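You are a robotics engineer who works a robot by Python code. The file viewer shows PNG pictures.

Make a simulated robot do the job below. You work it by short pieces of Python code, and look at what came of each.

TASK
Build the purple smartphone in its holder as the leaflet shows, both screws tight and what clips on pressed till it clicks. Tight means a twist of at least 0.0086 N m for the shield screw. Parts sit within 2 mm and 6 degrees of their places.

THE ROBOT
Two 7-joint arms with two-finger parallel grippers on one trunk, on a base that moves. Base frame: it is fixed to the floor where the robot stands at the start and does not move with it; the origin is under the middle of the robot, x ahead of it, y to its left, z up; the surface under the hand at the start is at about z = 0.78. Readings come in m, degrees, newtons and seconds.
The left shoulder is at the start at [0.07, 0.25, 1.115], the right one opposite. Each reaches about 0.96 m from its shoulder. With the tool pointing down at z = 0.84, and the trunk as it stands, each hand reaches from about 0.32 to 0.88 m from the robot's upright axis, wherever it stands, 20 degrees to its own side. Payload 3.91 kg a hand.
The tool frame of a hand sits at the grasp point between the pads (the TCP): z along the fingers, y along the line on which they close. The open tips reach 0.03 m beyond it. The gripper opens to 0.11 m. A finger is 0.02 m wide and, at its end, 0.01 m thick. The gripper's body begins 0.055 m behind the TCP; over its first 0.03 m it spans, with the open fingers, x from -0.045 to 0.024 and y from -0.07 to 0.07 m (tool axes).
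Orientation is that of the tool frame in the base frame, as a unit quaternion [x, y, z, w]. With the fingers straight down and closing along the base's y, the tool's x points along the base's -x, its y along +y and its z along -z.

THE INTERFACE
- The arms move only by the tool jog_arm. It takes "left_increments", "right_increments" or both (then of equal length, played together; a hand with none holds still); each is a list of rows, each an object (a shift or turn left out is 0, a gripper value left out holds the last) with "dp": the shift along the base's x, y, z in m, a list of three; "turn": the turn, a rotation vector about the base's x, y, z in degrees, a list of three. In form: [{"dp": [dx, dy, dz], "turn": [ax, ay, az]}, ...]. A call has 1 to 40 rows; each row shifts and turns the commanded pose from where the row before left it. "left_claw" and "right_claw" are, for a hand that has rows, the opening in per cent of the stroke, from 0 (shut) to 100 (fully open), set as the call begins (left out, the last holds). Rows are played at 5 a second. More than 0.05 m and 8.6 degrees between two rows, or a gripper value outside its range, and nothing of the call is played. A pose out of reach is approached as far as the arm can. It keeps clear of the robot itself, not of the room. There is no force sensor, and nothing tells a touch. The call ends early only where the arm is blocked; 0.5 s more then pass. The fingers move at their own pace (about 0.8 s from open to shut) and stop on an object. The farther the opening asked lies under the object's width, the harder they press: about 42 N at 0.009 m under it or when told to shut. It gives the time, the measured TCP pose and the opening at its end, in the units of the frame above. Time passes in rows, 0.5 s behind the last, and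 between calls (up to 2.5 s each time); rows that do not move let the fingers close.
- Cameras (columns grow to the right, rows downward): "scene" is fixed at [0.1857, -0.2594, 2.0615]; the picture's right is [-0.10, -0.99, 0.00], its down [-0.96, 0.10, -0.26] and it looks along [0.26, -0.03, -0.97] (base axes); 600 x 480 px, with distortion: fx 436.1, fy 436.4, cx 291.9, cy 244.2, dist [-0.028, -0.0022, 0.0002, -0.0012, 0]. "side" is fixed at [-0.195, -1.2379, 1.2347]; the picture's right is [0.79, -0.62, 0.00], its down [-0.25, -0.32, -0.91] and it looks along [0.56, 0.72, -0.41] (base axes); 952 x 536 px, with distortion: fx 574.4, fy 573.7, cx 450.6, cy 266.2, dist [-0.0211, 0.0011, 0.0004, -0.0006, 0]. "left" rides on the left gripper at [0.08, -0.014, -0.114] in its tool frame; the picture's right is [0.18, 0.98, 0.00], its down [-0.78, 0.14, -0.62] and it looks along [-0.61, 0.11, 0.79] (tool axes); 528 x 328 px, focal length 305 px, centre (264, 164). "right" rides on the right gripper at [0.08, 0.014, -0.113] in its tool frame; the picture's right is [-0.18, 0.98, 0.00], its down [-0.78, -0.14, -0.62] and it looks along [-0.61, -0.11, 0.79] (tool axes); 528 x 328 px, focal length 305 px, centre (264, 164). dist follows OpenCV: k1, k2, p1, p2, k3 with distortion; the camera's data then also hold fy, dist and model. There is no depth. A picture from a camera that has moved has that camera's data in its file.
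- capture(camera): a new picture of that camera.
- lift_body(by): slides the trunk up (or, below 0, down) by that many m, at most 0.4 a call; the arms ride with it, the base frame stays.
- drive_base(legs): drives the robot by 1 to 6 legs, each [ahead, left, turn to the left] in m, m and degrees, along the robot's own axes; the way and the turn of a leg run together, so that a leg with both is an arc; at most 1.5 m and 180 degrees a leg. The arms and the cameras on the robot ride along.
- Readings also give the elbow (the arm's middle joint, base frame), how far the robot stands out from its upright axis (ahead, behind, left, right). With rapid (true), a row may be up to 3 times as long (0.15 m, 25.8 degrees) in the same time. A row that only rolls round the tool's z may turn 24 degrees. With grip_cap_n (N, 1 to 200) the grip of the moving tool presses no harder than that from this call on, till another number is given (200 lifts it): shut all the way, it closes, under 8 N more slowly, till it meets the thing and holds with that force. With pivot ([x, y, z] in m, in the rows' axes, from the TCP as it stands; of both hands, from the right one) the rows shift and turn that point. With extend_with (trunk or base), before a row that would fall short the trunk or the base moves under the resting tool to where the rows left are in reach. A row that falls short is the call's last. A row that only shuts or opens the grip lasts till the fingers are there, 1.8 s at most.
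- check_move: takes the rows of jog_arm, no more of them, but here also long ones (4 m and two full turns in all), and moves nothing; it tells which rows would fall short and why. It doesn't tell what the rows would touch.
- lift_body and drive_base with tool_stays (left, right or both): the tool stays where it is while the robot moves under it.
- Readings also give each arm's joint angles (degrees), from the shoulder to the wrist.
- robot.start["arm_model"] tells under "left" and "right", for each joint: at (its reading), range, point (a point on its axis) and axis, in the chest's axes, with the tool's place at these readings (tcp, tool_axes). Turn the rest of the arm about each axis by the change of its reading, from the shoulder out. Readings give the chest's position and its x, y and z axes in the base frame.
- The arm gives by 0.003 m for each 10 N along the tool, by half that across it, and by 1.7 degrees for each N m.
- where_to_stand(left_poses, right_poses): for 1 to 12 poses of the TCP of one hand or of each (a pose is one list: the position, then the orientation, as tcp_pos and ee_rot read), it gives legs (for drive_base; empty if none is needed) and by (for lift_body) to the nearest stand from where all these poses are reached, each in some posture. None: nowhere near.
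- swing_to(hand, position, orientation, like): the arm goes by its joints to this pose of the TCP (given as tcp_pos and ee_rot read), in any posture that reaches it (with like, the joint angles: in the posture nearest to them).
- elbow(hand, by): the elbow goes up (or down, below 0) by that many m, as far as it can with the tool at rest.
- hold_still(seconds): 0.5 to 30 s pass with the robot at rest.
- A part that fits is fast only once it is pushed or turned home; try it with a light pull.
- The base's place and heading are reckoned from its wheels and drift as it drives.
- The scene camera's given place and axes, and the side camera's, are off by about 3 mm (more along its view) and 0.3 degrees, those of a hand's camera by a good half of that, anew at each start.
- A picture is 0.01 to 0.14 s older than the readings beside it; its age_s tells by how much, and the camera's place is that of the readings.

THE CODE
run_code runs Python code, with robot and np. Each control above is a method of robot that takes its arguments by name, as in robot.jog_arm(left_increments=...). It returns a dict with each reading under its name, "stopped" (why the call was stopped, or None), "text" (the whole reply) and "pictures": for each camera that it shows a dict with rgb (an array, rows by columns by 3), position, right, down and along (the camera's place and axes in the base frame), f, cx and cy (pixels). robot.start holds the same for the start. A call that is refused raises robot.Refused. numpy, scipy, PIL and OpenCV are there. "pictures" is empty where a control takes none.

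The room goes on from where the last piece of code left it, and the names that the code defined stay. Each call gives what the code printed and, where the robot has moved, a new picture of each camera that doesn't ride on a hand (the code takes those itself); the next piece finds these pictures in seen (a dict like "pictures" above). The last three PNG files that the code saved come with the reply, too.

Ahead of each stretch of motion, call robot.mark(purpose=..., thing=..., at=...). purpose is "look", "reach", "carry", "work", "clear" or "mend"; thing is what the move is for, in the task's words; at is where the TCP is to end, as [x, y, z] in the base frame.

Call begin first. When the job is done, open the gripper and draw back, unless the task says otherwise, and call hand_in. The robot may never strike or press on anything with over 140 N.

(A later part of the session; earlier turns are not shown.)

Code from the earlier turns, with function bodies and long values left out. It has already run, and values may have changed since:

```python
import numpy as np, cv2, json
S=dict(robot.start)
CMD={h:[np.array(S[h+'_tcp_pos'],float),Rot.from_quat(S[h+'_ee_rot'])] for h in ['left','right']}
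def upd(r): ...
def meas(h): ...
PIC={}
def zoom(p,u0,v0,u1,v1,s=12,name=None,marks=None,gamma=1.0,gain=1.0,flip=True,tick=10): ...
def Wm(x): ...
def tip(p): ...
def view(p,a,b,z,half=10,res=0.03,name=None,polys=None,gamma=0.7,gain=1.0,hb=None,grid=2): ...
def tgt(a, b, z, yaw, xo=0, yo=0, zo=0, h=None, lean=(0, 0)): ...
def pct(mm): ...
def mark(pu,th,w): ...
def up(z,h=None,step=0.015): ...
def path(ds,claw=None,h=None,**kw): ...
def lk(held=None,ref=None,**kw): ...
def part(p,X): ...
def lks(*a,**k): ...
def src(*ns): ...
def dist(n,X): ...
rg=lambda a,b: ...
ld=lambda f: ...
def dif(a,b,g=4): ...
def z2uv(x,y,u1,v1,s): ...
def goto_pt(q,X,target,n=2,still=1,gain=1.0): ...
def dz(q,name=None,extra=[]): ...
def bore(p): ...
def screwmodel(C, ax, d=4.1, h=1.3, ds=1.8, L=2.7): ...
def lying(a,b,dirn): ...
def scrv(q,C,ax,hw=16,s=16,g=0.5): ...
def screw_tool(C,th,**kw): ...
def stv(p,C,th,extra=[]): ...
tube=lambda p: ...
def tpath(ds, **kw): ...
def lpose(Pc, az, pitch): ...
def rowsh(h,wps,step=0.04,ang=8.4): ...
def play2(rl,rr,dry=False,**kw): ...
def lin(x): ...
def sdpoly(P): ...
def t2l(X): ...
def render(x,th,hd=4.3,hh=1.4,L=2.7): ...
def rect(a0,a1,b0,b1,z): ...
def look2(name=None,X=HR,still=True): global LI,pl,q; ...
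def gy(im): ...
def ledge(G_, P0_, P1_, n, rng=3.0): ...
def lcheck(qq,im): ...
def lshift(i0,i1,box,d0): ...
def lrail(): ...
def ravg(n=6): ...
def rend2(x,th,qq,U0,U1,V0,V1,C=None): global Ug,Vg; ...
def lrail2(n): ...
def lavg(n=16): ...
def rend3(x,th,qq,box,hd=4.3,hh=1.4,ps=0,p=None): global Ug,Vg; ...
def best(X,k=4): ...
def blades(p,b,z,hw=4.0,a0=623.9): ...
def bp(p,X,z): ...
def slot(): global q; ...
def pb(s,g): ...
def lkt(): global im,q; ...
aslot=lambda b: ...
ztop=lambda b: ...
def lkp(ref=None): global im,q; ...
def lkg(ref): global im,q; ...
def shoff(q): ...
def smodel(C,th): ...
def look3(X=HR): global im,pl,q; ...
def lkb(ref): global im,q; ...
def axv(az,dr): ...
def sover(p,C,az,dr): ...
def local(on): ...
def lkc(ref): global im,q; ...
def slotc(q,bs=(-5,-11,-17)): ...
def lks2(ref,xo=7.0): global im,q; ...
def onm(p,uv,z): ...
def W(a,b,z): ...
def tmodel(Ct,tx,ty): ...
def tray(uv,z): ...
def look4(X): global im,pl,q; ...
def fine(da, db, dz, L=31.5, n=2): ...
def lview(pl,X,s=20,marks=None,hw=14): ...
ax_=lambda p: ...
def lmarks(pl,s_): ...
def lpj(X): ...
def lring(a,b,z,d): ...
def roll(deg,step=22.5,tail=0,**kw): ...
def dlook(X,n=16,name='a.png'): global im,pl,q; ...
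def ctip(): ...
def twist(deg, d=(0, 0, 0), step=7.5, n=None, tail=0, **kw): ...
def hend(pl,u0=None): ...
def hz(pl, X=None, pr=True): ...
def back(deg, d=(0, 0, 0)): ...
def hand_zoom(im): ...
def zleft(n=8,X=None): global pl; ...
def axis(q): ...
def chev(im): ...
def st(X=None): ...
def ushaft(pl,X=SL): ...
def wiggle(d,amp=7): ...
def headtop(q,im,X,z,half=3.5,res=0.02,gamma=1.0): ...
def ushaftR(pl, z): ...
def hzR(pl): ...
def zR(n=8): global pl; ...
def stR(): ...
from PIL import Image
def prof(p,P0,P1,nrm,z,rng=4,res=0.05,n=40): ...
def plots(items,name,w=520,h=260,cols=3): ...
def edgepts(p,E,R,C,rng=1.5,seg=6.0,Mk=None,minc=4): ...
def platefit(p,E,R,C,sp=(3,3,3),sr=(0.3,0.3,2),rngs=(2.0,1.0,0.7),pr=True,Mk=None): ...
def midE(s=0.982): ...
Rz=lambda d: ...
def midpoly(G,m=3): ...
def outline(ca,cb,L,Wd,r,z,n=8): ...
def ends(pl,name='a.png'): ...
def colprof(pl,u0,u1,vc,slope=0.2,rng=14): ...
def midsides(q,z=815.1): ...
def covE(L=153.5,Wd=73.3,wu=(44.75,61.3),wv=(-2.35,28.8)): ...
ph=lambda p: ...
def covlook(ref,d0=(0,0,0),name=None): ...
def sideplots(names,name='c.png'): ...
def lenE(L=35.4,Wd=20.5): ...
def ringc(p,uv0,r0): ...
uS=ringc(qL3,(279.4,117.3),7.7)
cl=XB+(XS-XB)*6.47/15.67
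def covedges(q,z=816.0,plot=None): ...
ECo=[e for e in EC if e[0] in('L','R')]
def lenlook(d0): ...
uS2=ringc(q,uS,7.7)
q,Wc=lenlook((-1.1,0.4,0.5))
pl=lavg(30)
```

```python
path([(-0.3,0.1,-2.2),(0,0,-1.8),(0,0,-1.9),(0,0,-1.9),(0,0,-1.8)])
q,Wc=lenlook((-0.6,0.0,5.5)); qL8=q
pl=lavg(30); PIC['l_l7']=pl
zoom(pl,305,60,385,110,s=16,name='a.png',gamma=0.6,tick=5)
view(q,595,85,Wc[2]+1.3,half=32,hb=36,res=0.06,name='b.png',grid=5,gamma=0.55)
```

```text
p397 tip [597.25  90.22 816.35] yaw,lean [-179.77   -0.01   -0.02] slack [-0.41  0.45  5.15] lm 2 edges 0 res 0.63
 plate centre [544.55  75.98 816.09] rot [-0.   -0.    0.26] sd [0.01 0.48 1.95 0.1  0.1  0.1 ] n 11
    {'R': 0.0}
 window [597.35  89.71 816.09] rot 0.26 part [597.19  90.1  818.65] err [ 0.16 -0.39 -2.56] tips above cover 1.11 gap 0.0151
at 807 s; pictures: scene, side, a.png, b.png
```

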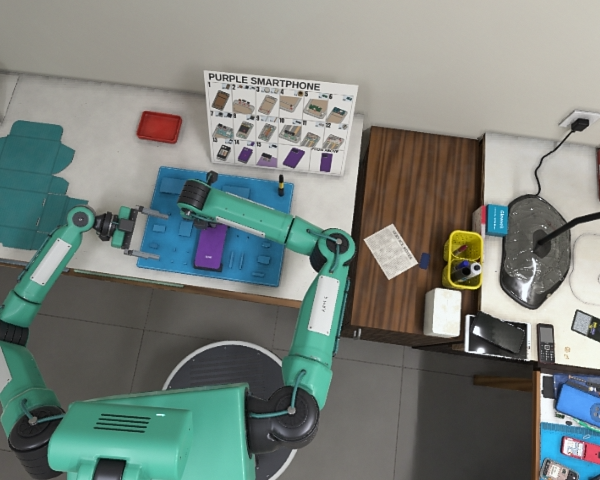

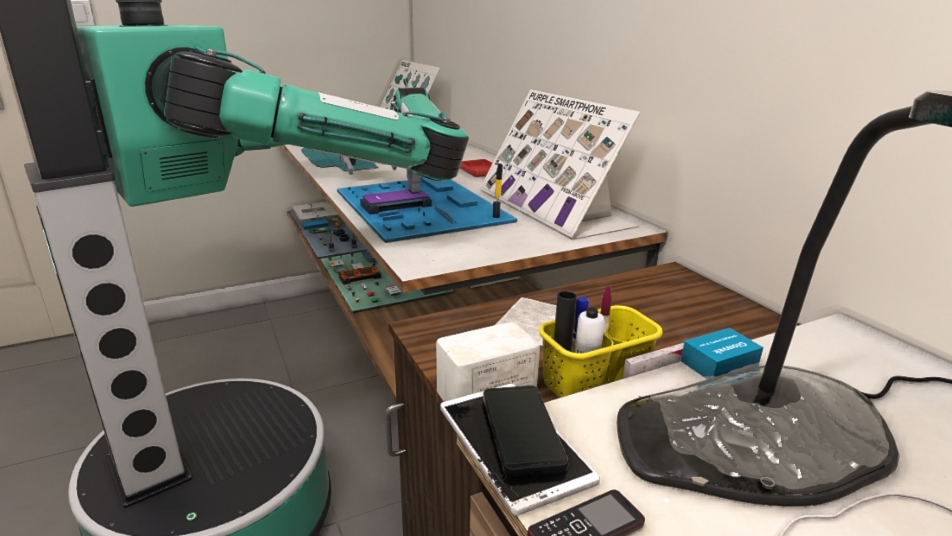

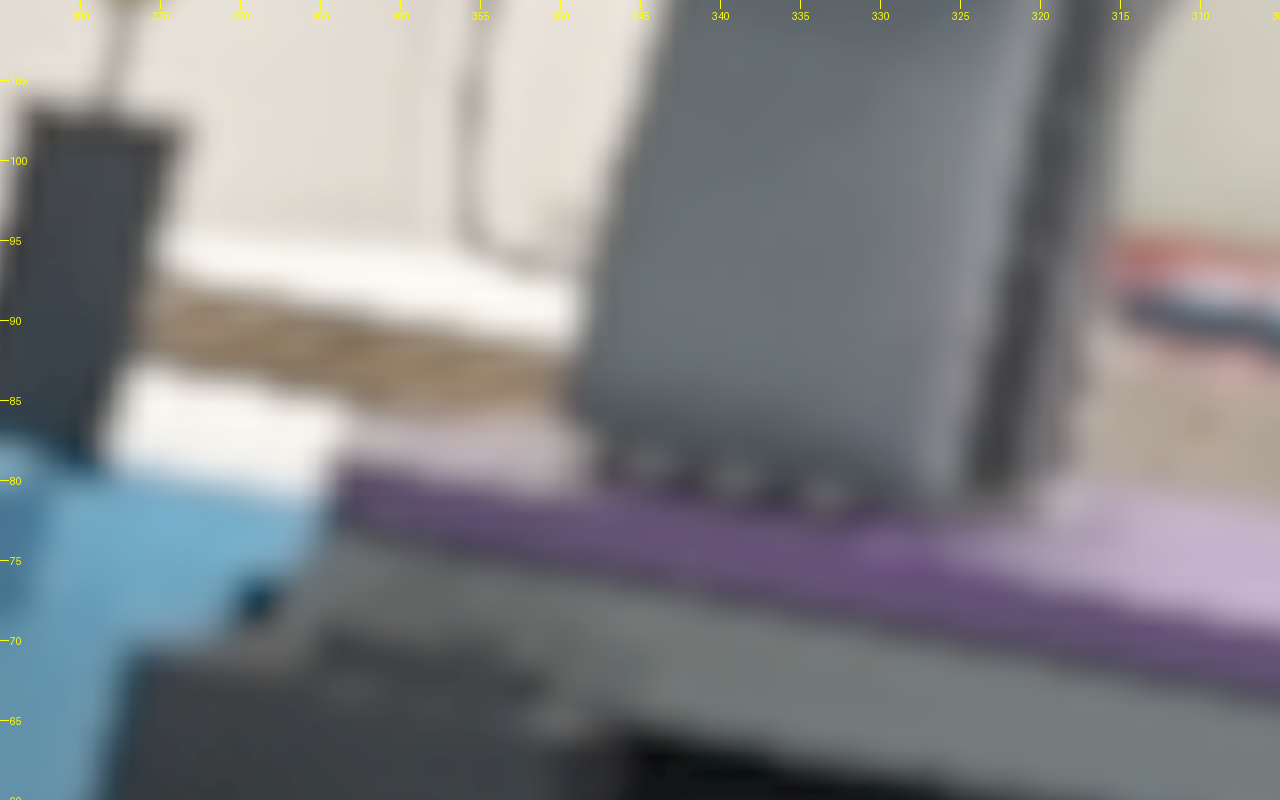

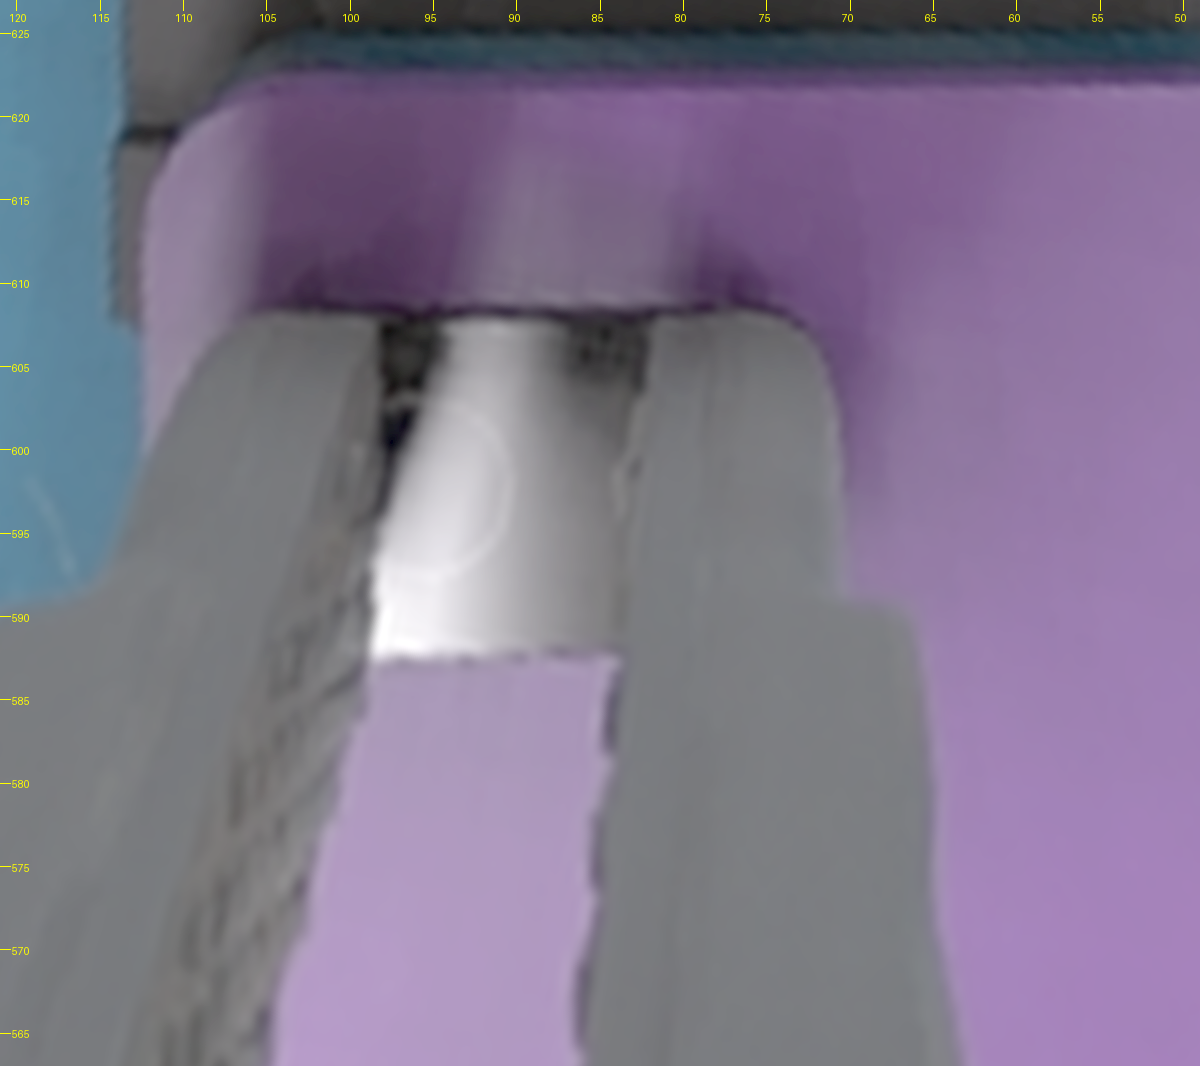

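```python
mark('clear','lens cover',up(822))
path([(0,0,4.5),(0,0,5.1)])
q,Wc=lenlook((-0.6,0.0,0.0)); qL9=q
pl=lavg(40); PIC['l_l8']=pl
i1=zoom(PIC['l_l6'],305,68,370,92,s=24,gamma=0.6,tick=5); i2=zoom(pl,305,68,370,92,s=24,gamma=0.6,tick=5)
Image.fromarray(np.vstack([np.array(i1),np.array(i2)])).save('a.png')
it=[]
for (u0,u1,vc) in [(336,343,76),(328,335,75)]:
    s,_=colprof(pl,u0,u1,vc); it.append((f'u{u0}-{u1} R=no lens cover G=before press B=now',s,np.stack([colprof(PIC[n],u0,u1,vc)[1] for n in ['l_l0','l_l6','l_l8']],1)))
plots(it,'c.png',w=800,h=450,cols=2)
view(q,595,85,Wc[2]+1.3,half=32,hb=36,res=0.06,name='b.png',grid=5,gamma=0.55)
```

```text
p398 tip [596.73  90.25 820.66] yaw,lean [-179.59    0.      0.04] slack [-0.92  0.48 -0.14] lm 2 edges 0 res 0.16
 plate centre [544.55  75.97 816.07] rot [-0.   -0.    0.59] sd [0.01 0.46 1.95 0.1  0.1  0.08] n 12
    {'R': 0.0}
 window [596.4   90.01 816.07] rot 0.59 part [596.68  90.13 822.96] err [-0.28 -0.12 -6.89] tips above cover 5.44 gap 0.0152
at 809 s; pictures: scene, side, a.png, c.png, b.png
```

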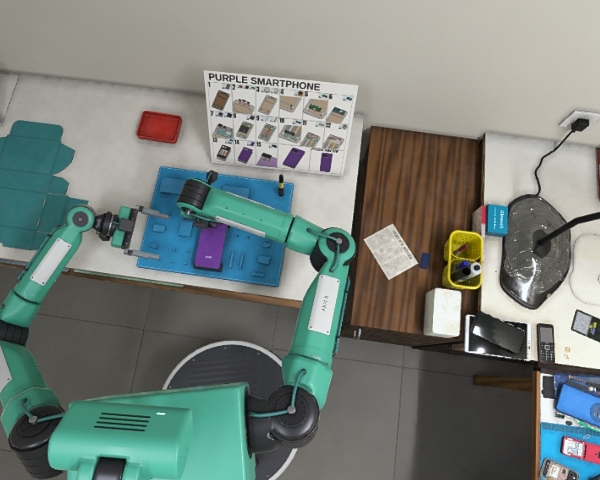

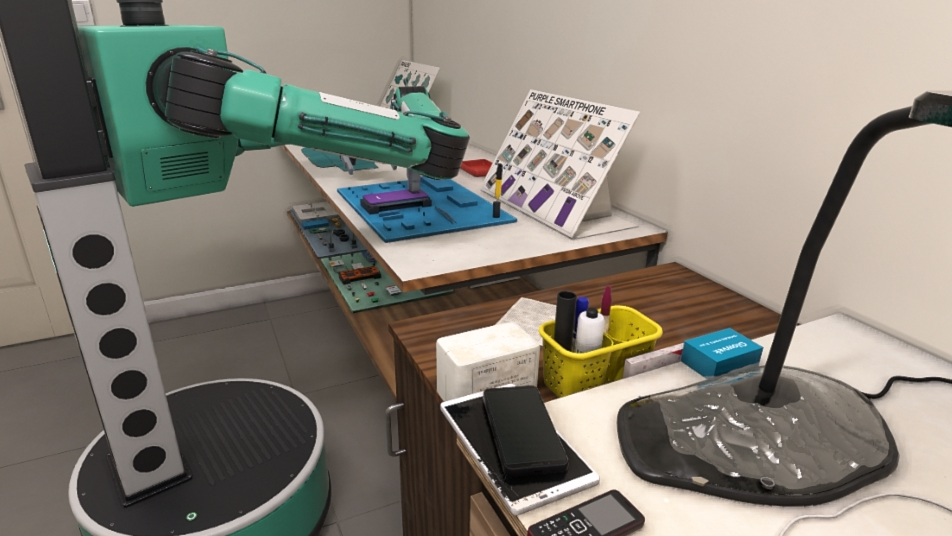

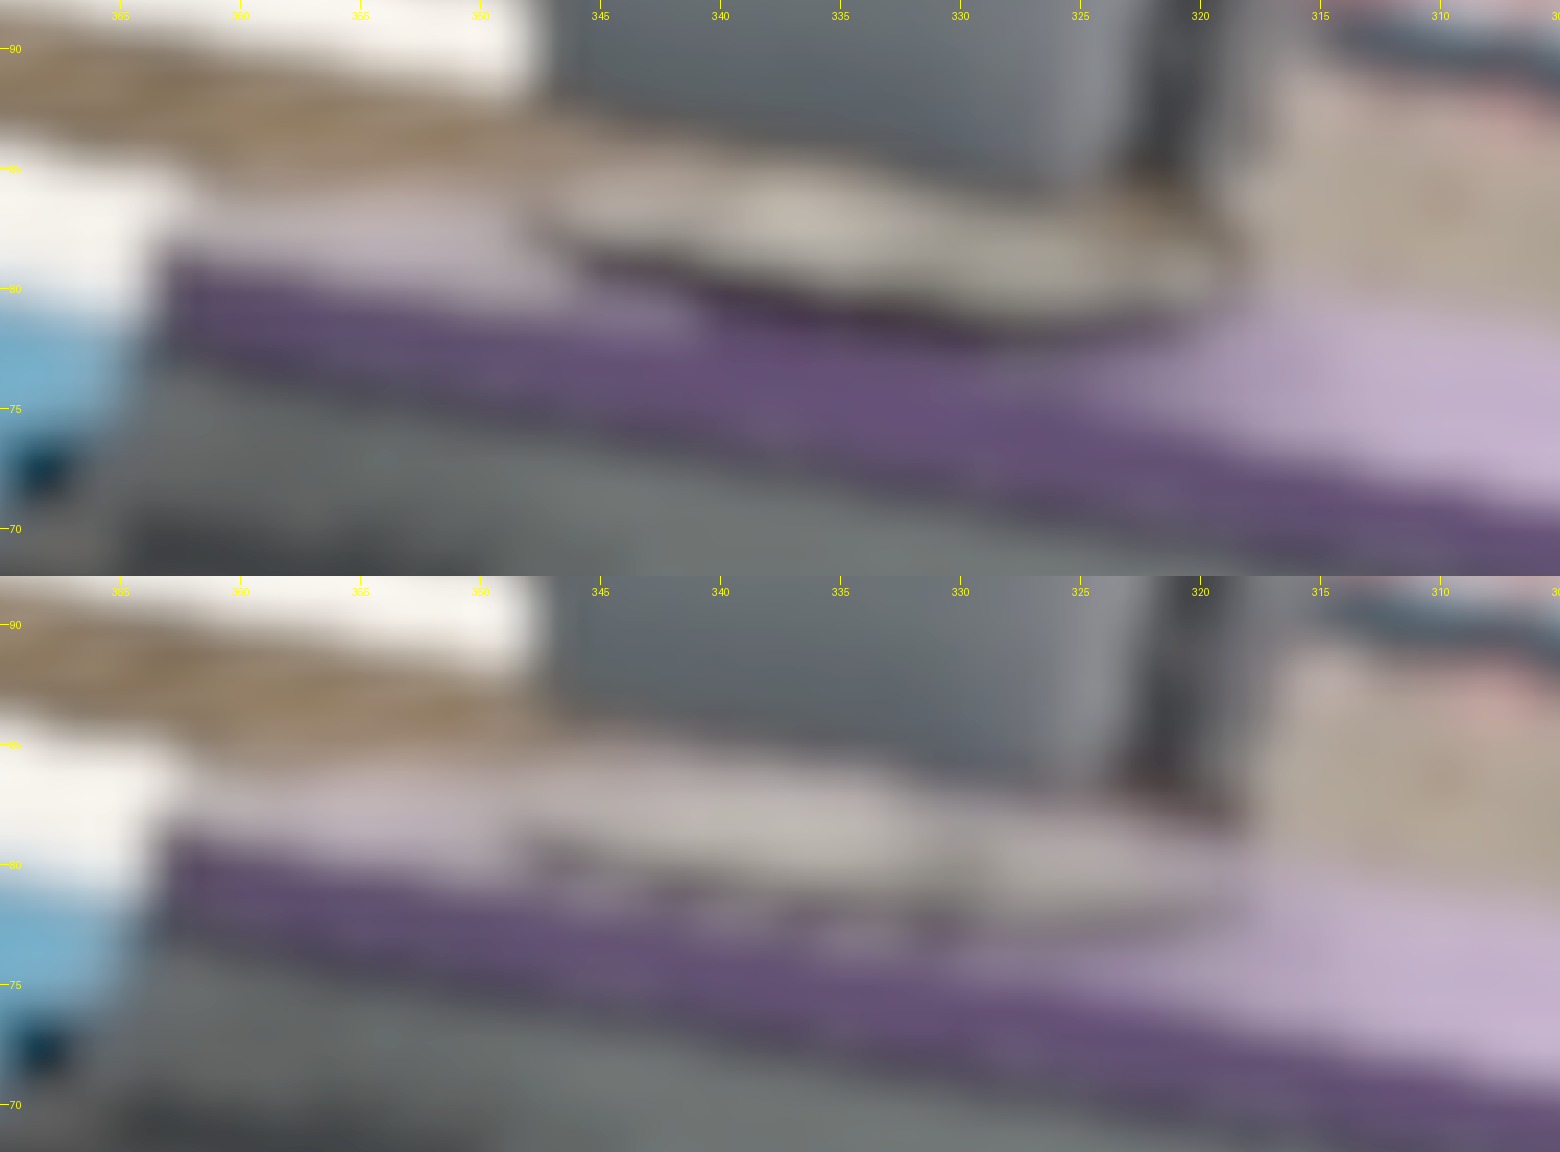

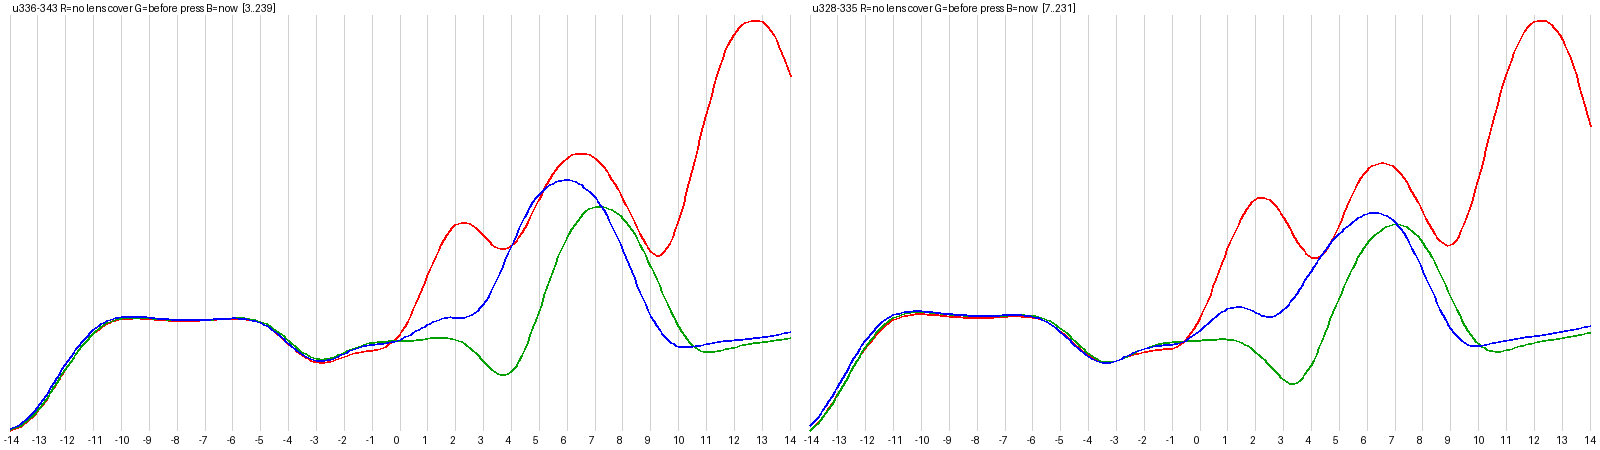

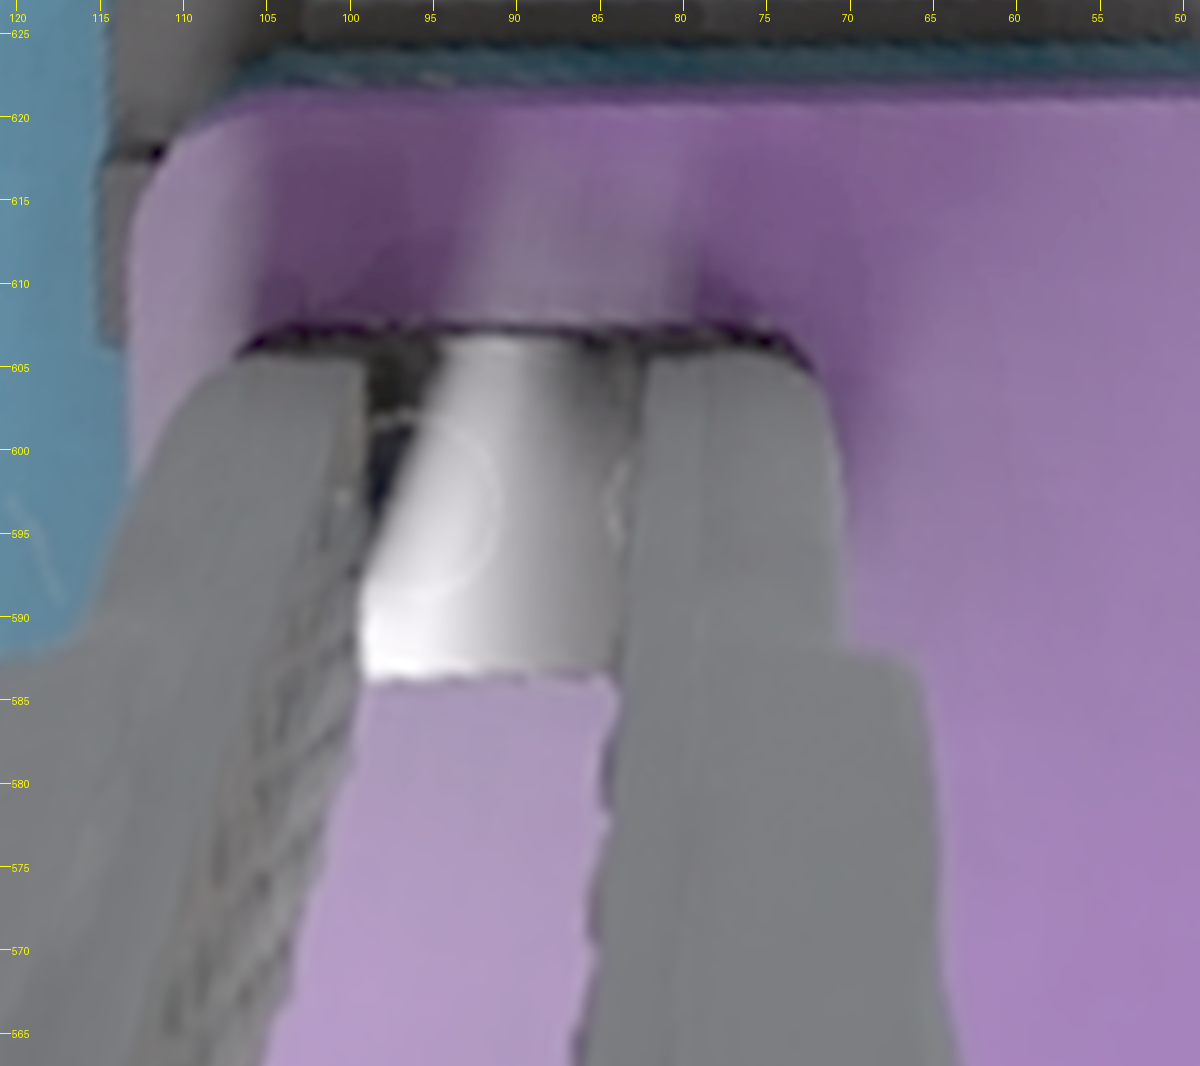

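```python
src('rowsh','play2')
print(CMD['left'][0],meas('left')[0],S['left_finger_gap'])
wr=[up(835,step=0.014),tgt(575,55,885,-175)+(0.03,),tgt(520,-20,950,-160)+(0.04,)]
rr=rowsh('right',wr)
wl_=[(CMD['left'][0]+Wm([0,15,50]),CMD['left'][1],0.025),(CMD['left'][0]+Wm([-30,50,130]),CMD['left'][1],0.03)]
rl=rowsh('left',wl_)
print(len(rr),len(rl))
print(robot.check_move(right_increments=rr)['text'][:400]); print(robot.check_move(left_increments=rl)['text'][:400])
```

```text
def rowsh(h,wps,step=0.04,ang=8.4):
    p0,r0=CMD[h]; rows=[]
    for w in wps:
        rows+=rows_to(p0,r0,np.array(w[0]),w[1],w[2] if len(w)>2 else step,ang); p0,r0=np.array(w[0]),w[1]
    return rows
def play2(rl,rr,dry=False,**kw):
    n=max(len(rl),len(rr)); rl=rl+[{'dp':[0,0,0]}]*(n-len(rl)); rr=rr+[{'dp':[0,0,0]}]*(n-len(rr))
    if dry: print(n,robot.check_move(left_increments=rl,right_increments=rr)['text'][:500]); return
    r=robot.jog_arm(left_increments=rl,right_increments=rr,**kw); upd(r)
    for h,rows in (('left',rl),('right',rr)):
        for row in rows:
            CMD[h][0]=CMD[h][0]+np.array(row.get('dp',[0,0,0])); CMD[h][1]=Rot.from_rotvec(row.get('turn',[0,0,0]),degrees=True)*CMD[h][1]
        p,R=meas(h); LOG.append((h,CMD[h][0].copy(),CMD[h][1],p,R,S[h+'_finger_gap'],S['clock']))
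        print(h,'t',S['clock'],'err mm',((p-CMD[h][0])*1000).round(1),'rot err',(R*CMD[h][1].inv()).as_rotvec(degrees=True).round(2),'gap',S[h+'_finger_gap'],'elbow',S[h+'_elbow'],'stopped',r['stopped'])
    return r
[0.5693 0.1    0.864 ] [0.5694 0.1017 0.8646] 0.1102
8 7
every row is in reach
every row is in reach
at 809 s; pictures: scene, side
```

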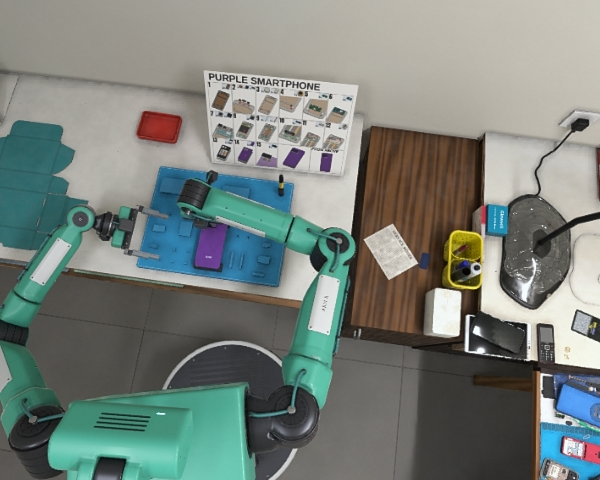

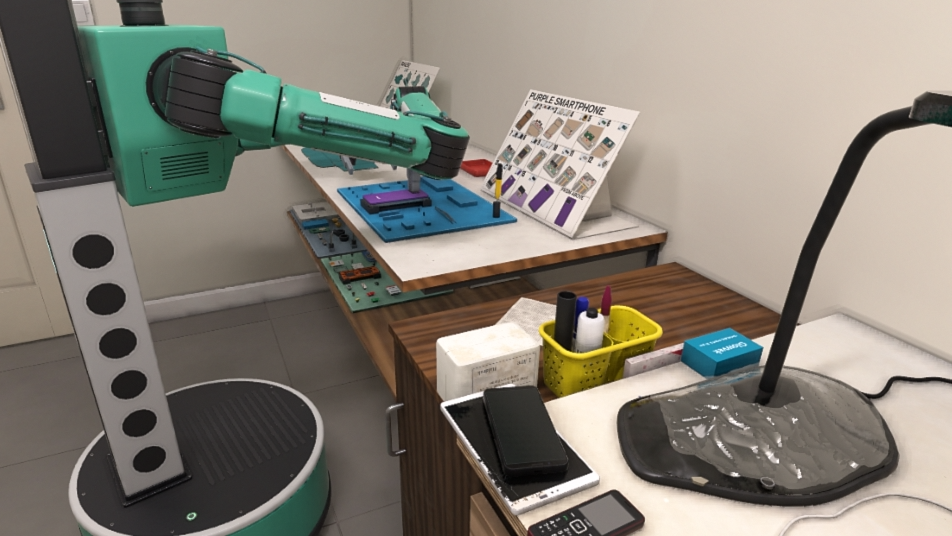

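```python
wr=[up(838,step=0.017),tgt(598,76,885,-179.7)+(0.03,),tgt(598,55,940,-179.7)+(0.03,)]
rr=rowsh('right',wr)
mark('clear','purple smartphone',wr[-1])
play2(rl,rr,right_claw=100.0,left_claw=100.0,grip_cap_n=200)
upd(robot.hold_still(seconds=1.0))
q=lk(fe=False,sp=1.5); q['rgb']=ravg(16); qF=q
zoom(q,100,0,460,230,s=4,name='a.png',gamma=0.7,flip=False,tick=20)
view(q,545,76,816.5,half=90,hb=55,res=0.14,name='b.png',grid=10,gamma=0.7)
sd_=robot.capture(camera='side')['pictures']['side']; Image.fromarray(sd_['rgb'][140:260,320:540]).resize((1540,840),Image.LANCZOS).save('c.png')
```

```text
left t 810.4 err mm [-0.4  1.5  2. ] rot err [-0.12  0.3   0.04] gap 0.1102 elbow [0.3052, 0.5366, 0.9626] stopped None
right t 810.4 err mm [-0.2 -0.6  4.8] rot err [ 0.14  0.21 -0.64] gap 0.1097 elbow [0.4341, -0.4186, 1.0963] stopped None
  p399 tip [596.2   55.04 939.14] yaw,lean [-179.84   -0.04   -0.02] slack [-1.8   0.04 -0.86] lm 3 edges 0 res 1.16
at 811 s; pictures: scene, side, a.png, b.png, c.png
```

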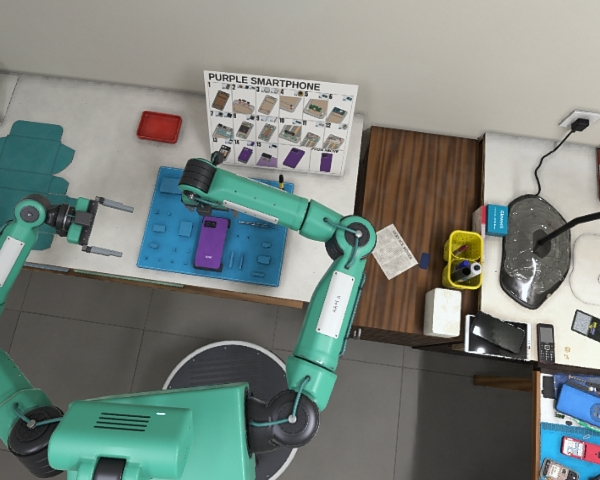

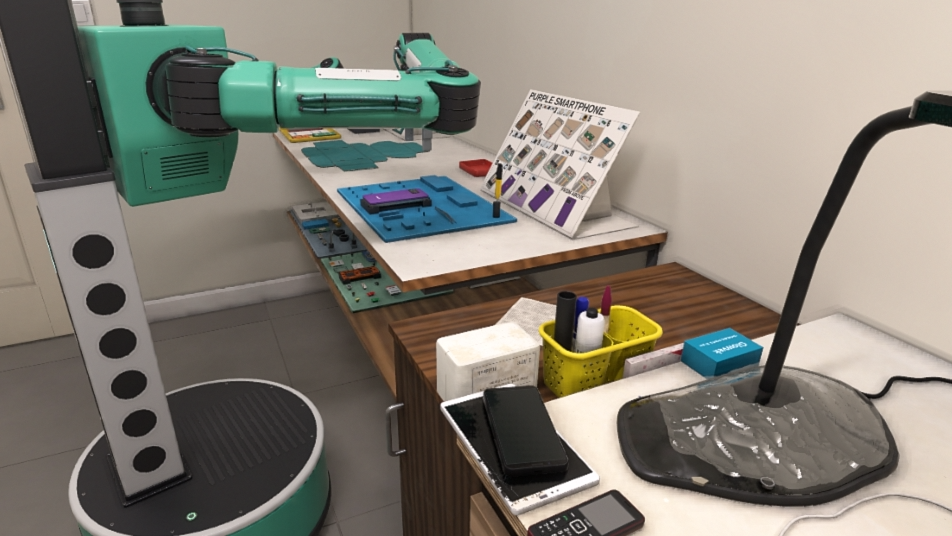

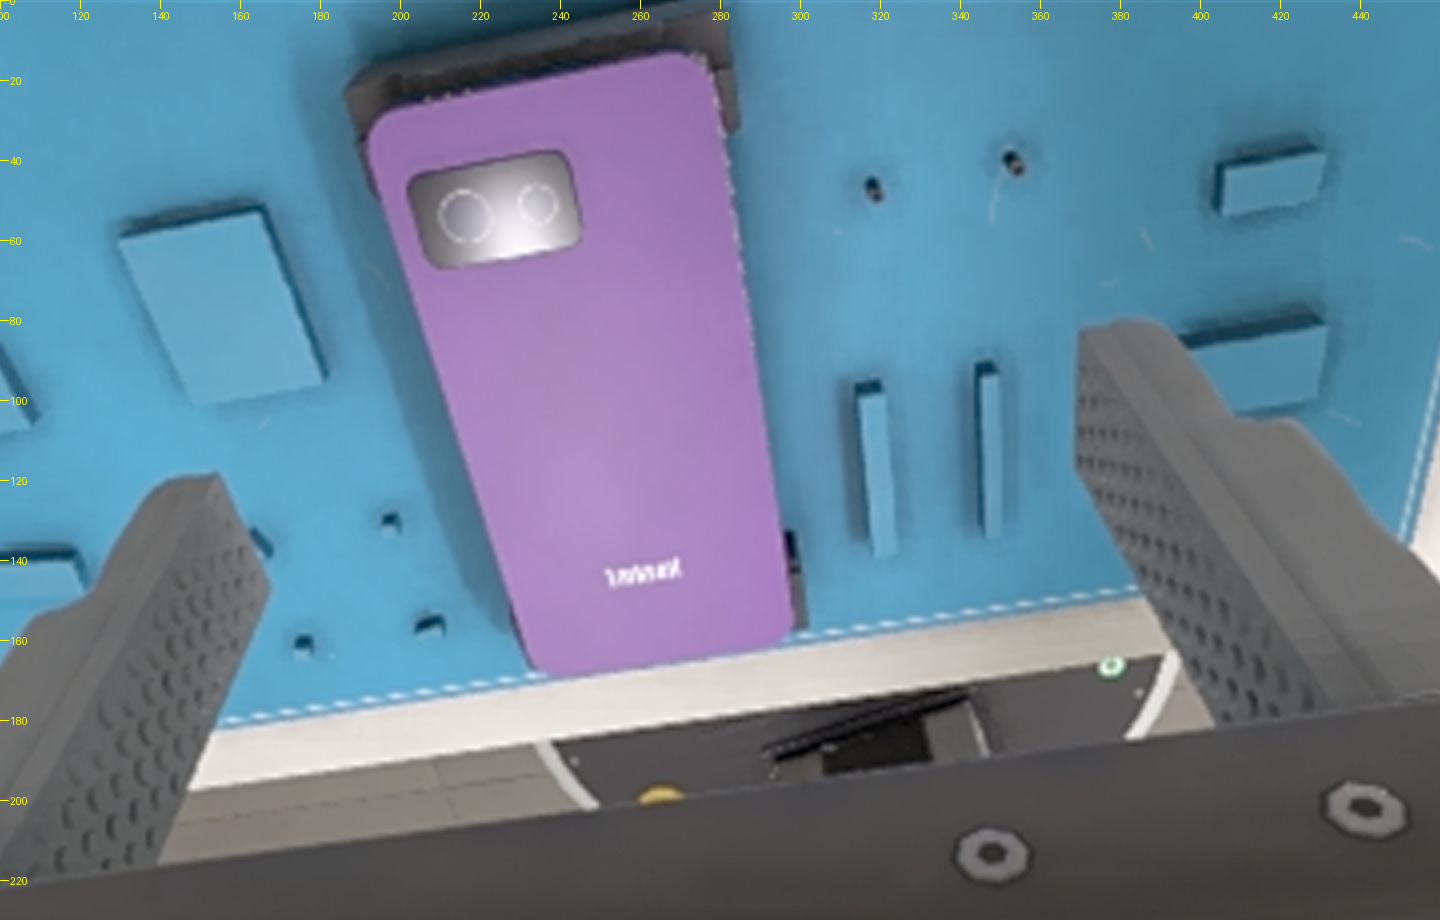

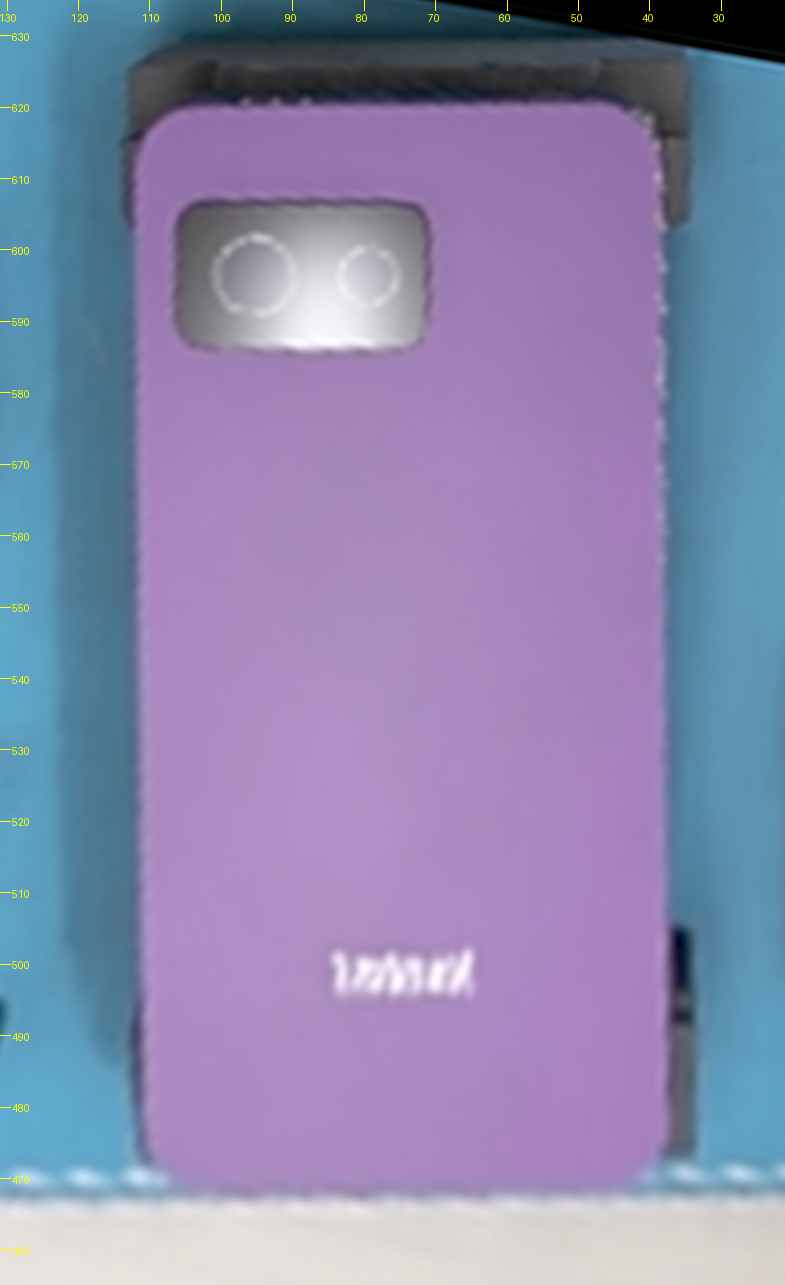

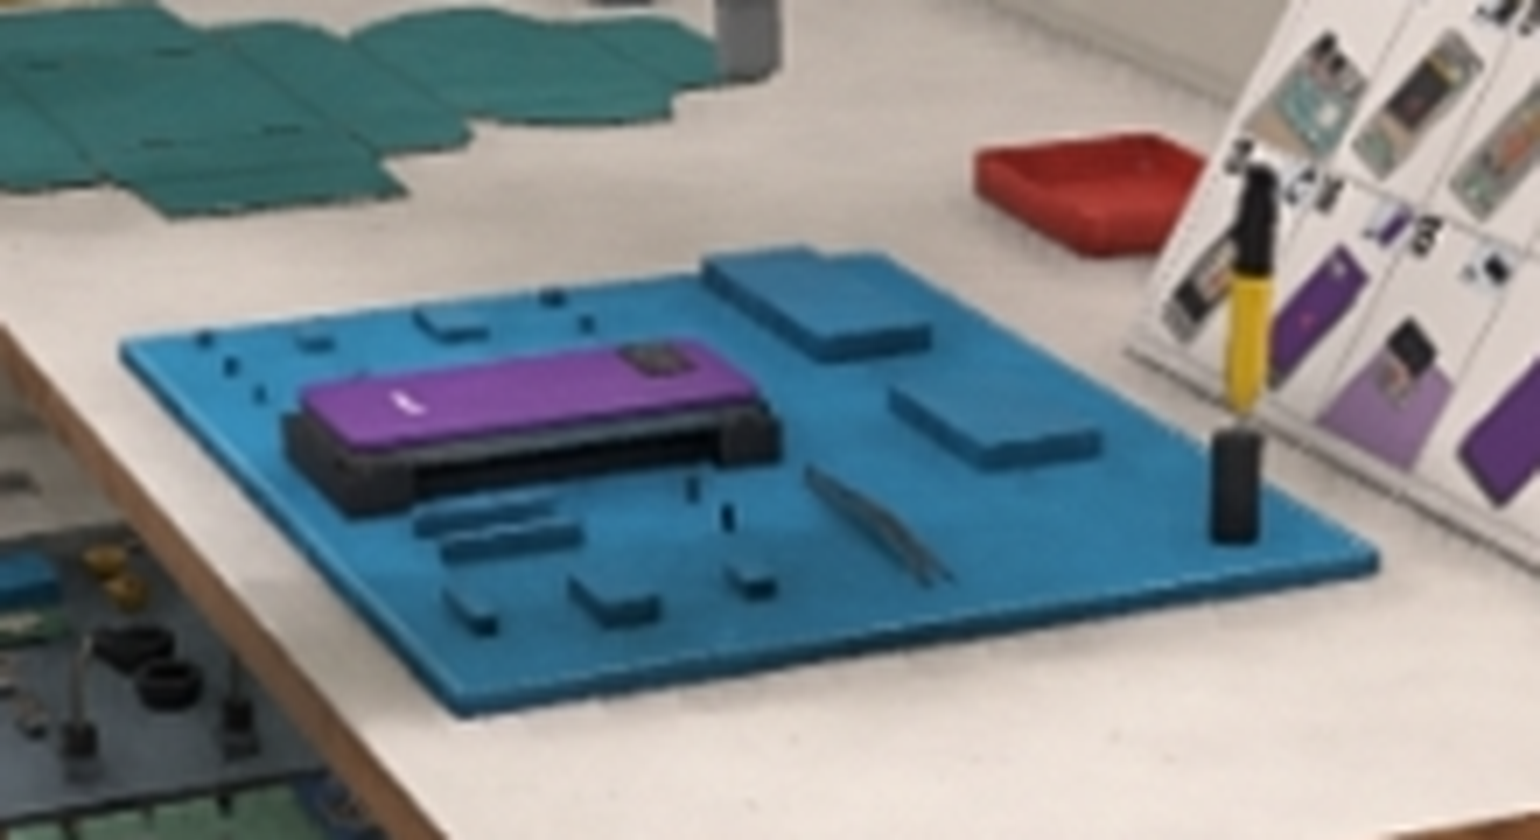

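Request:
hand_in()

```text
Handed in.
```

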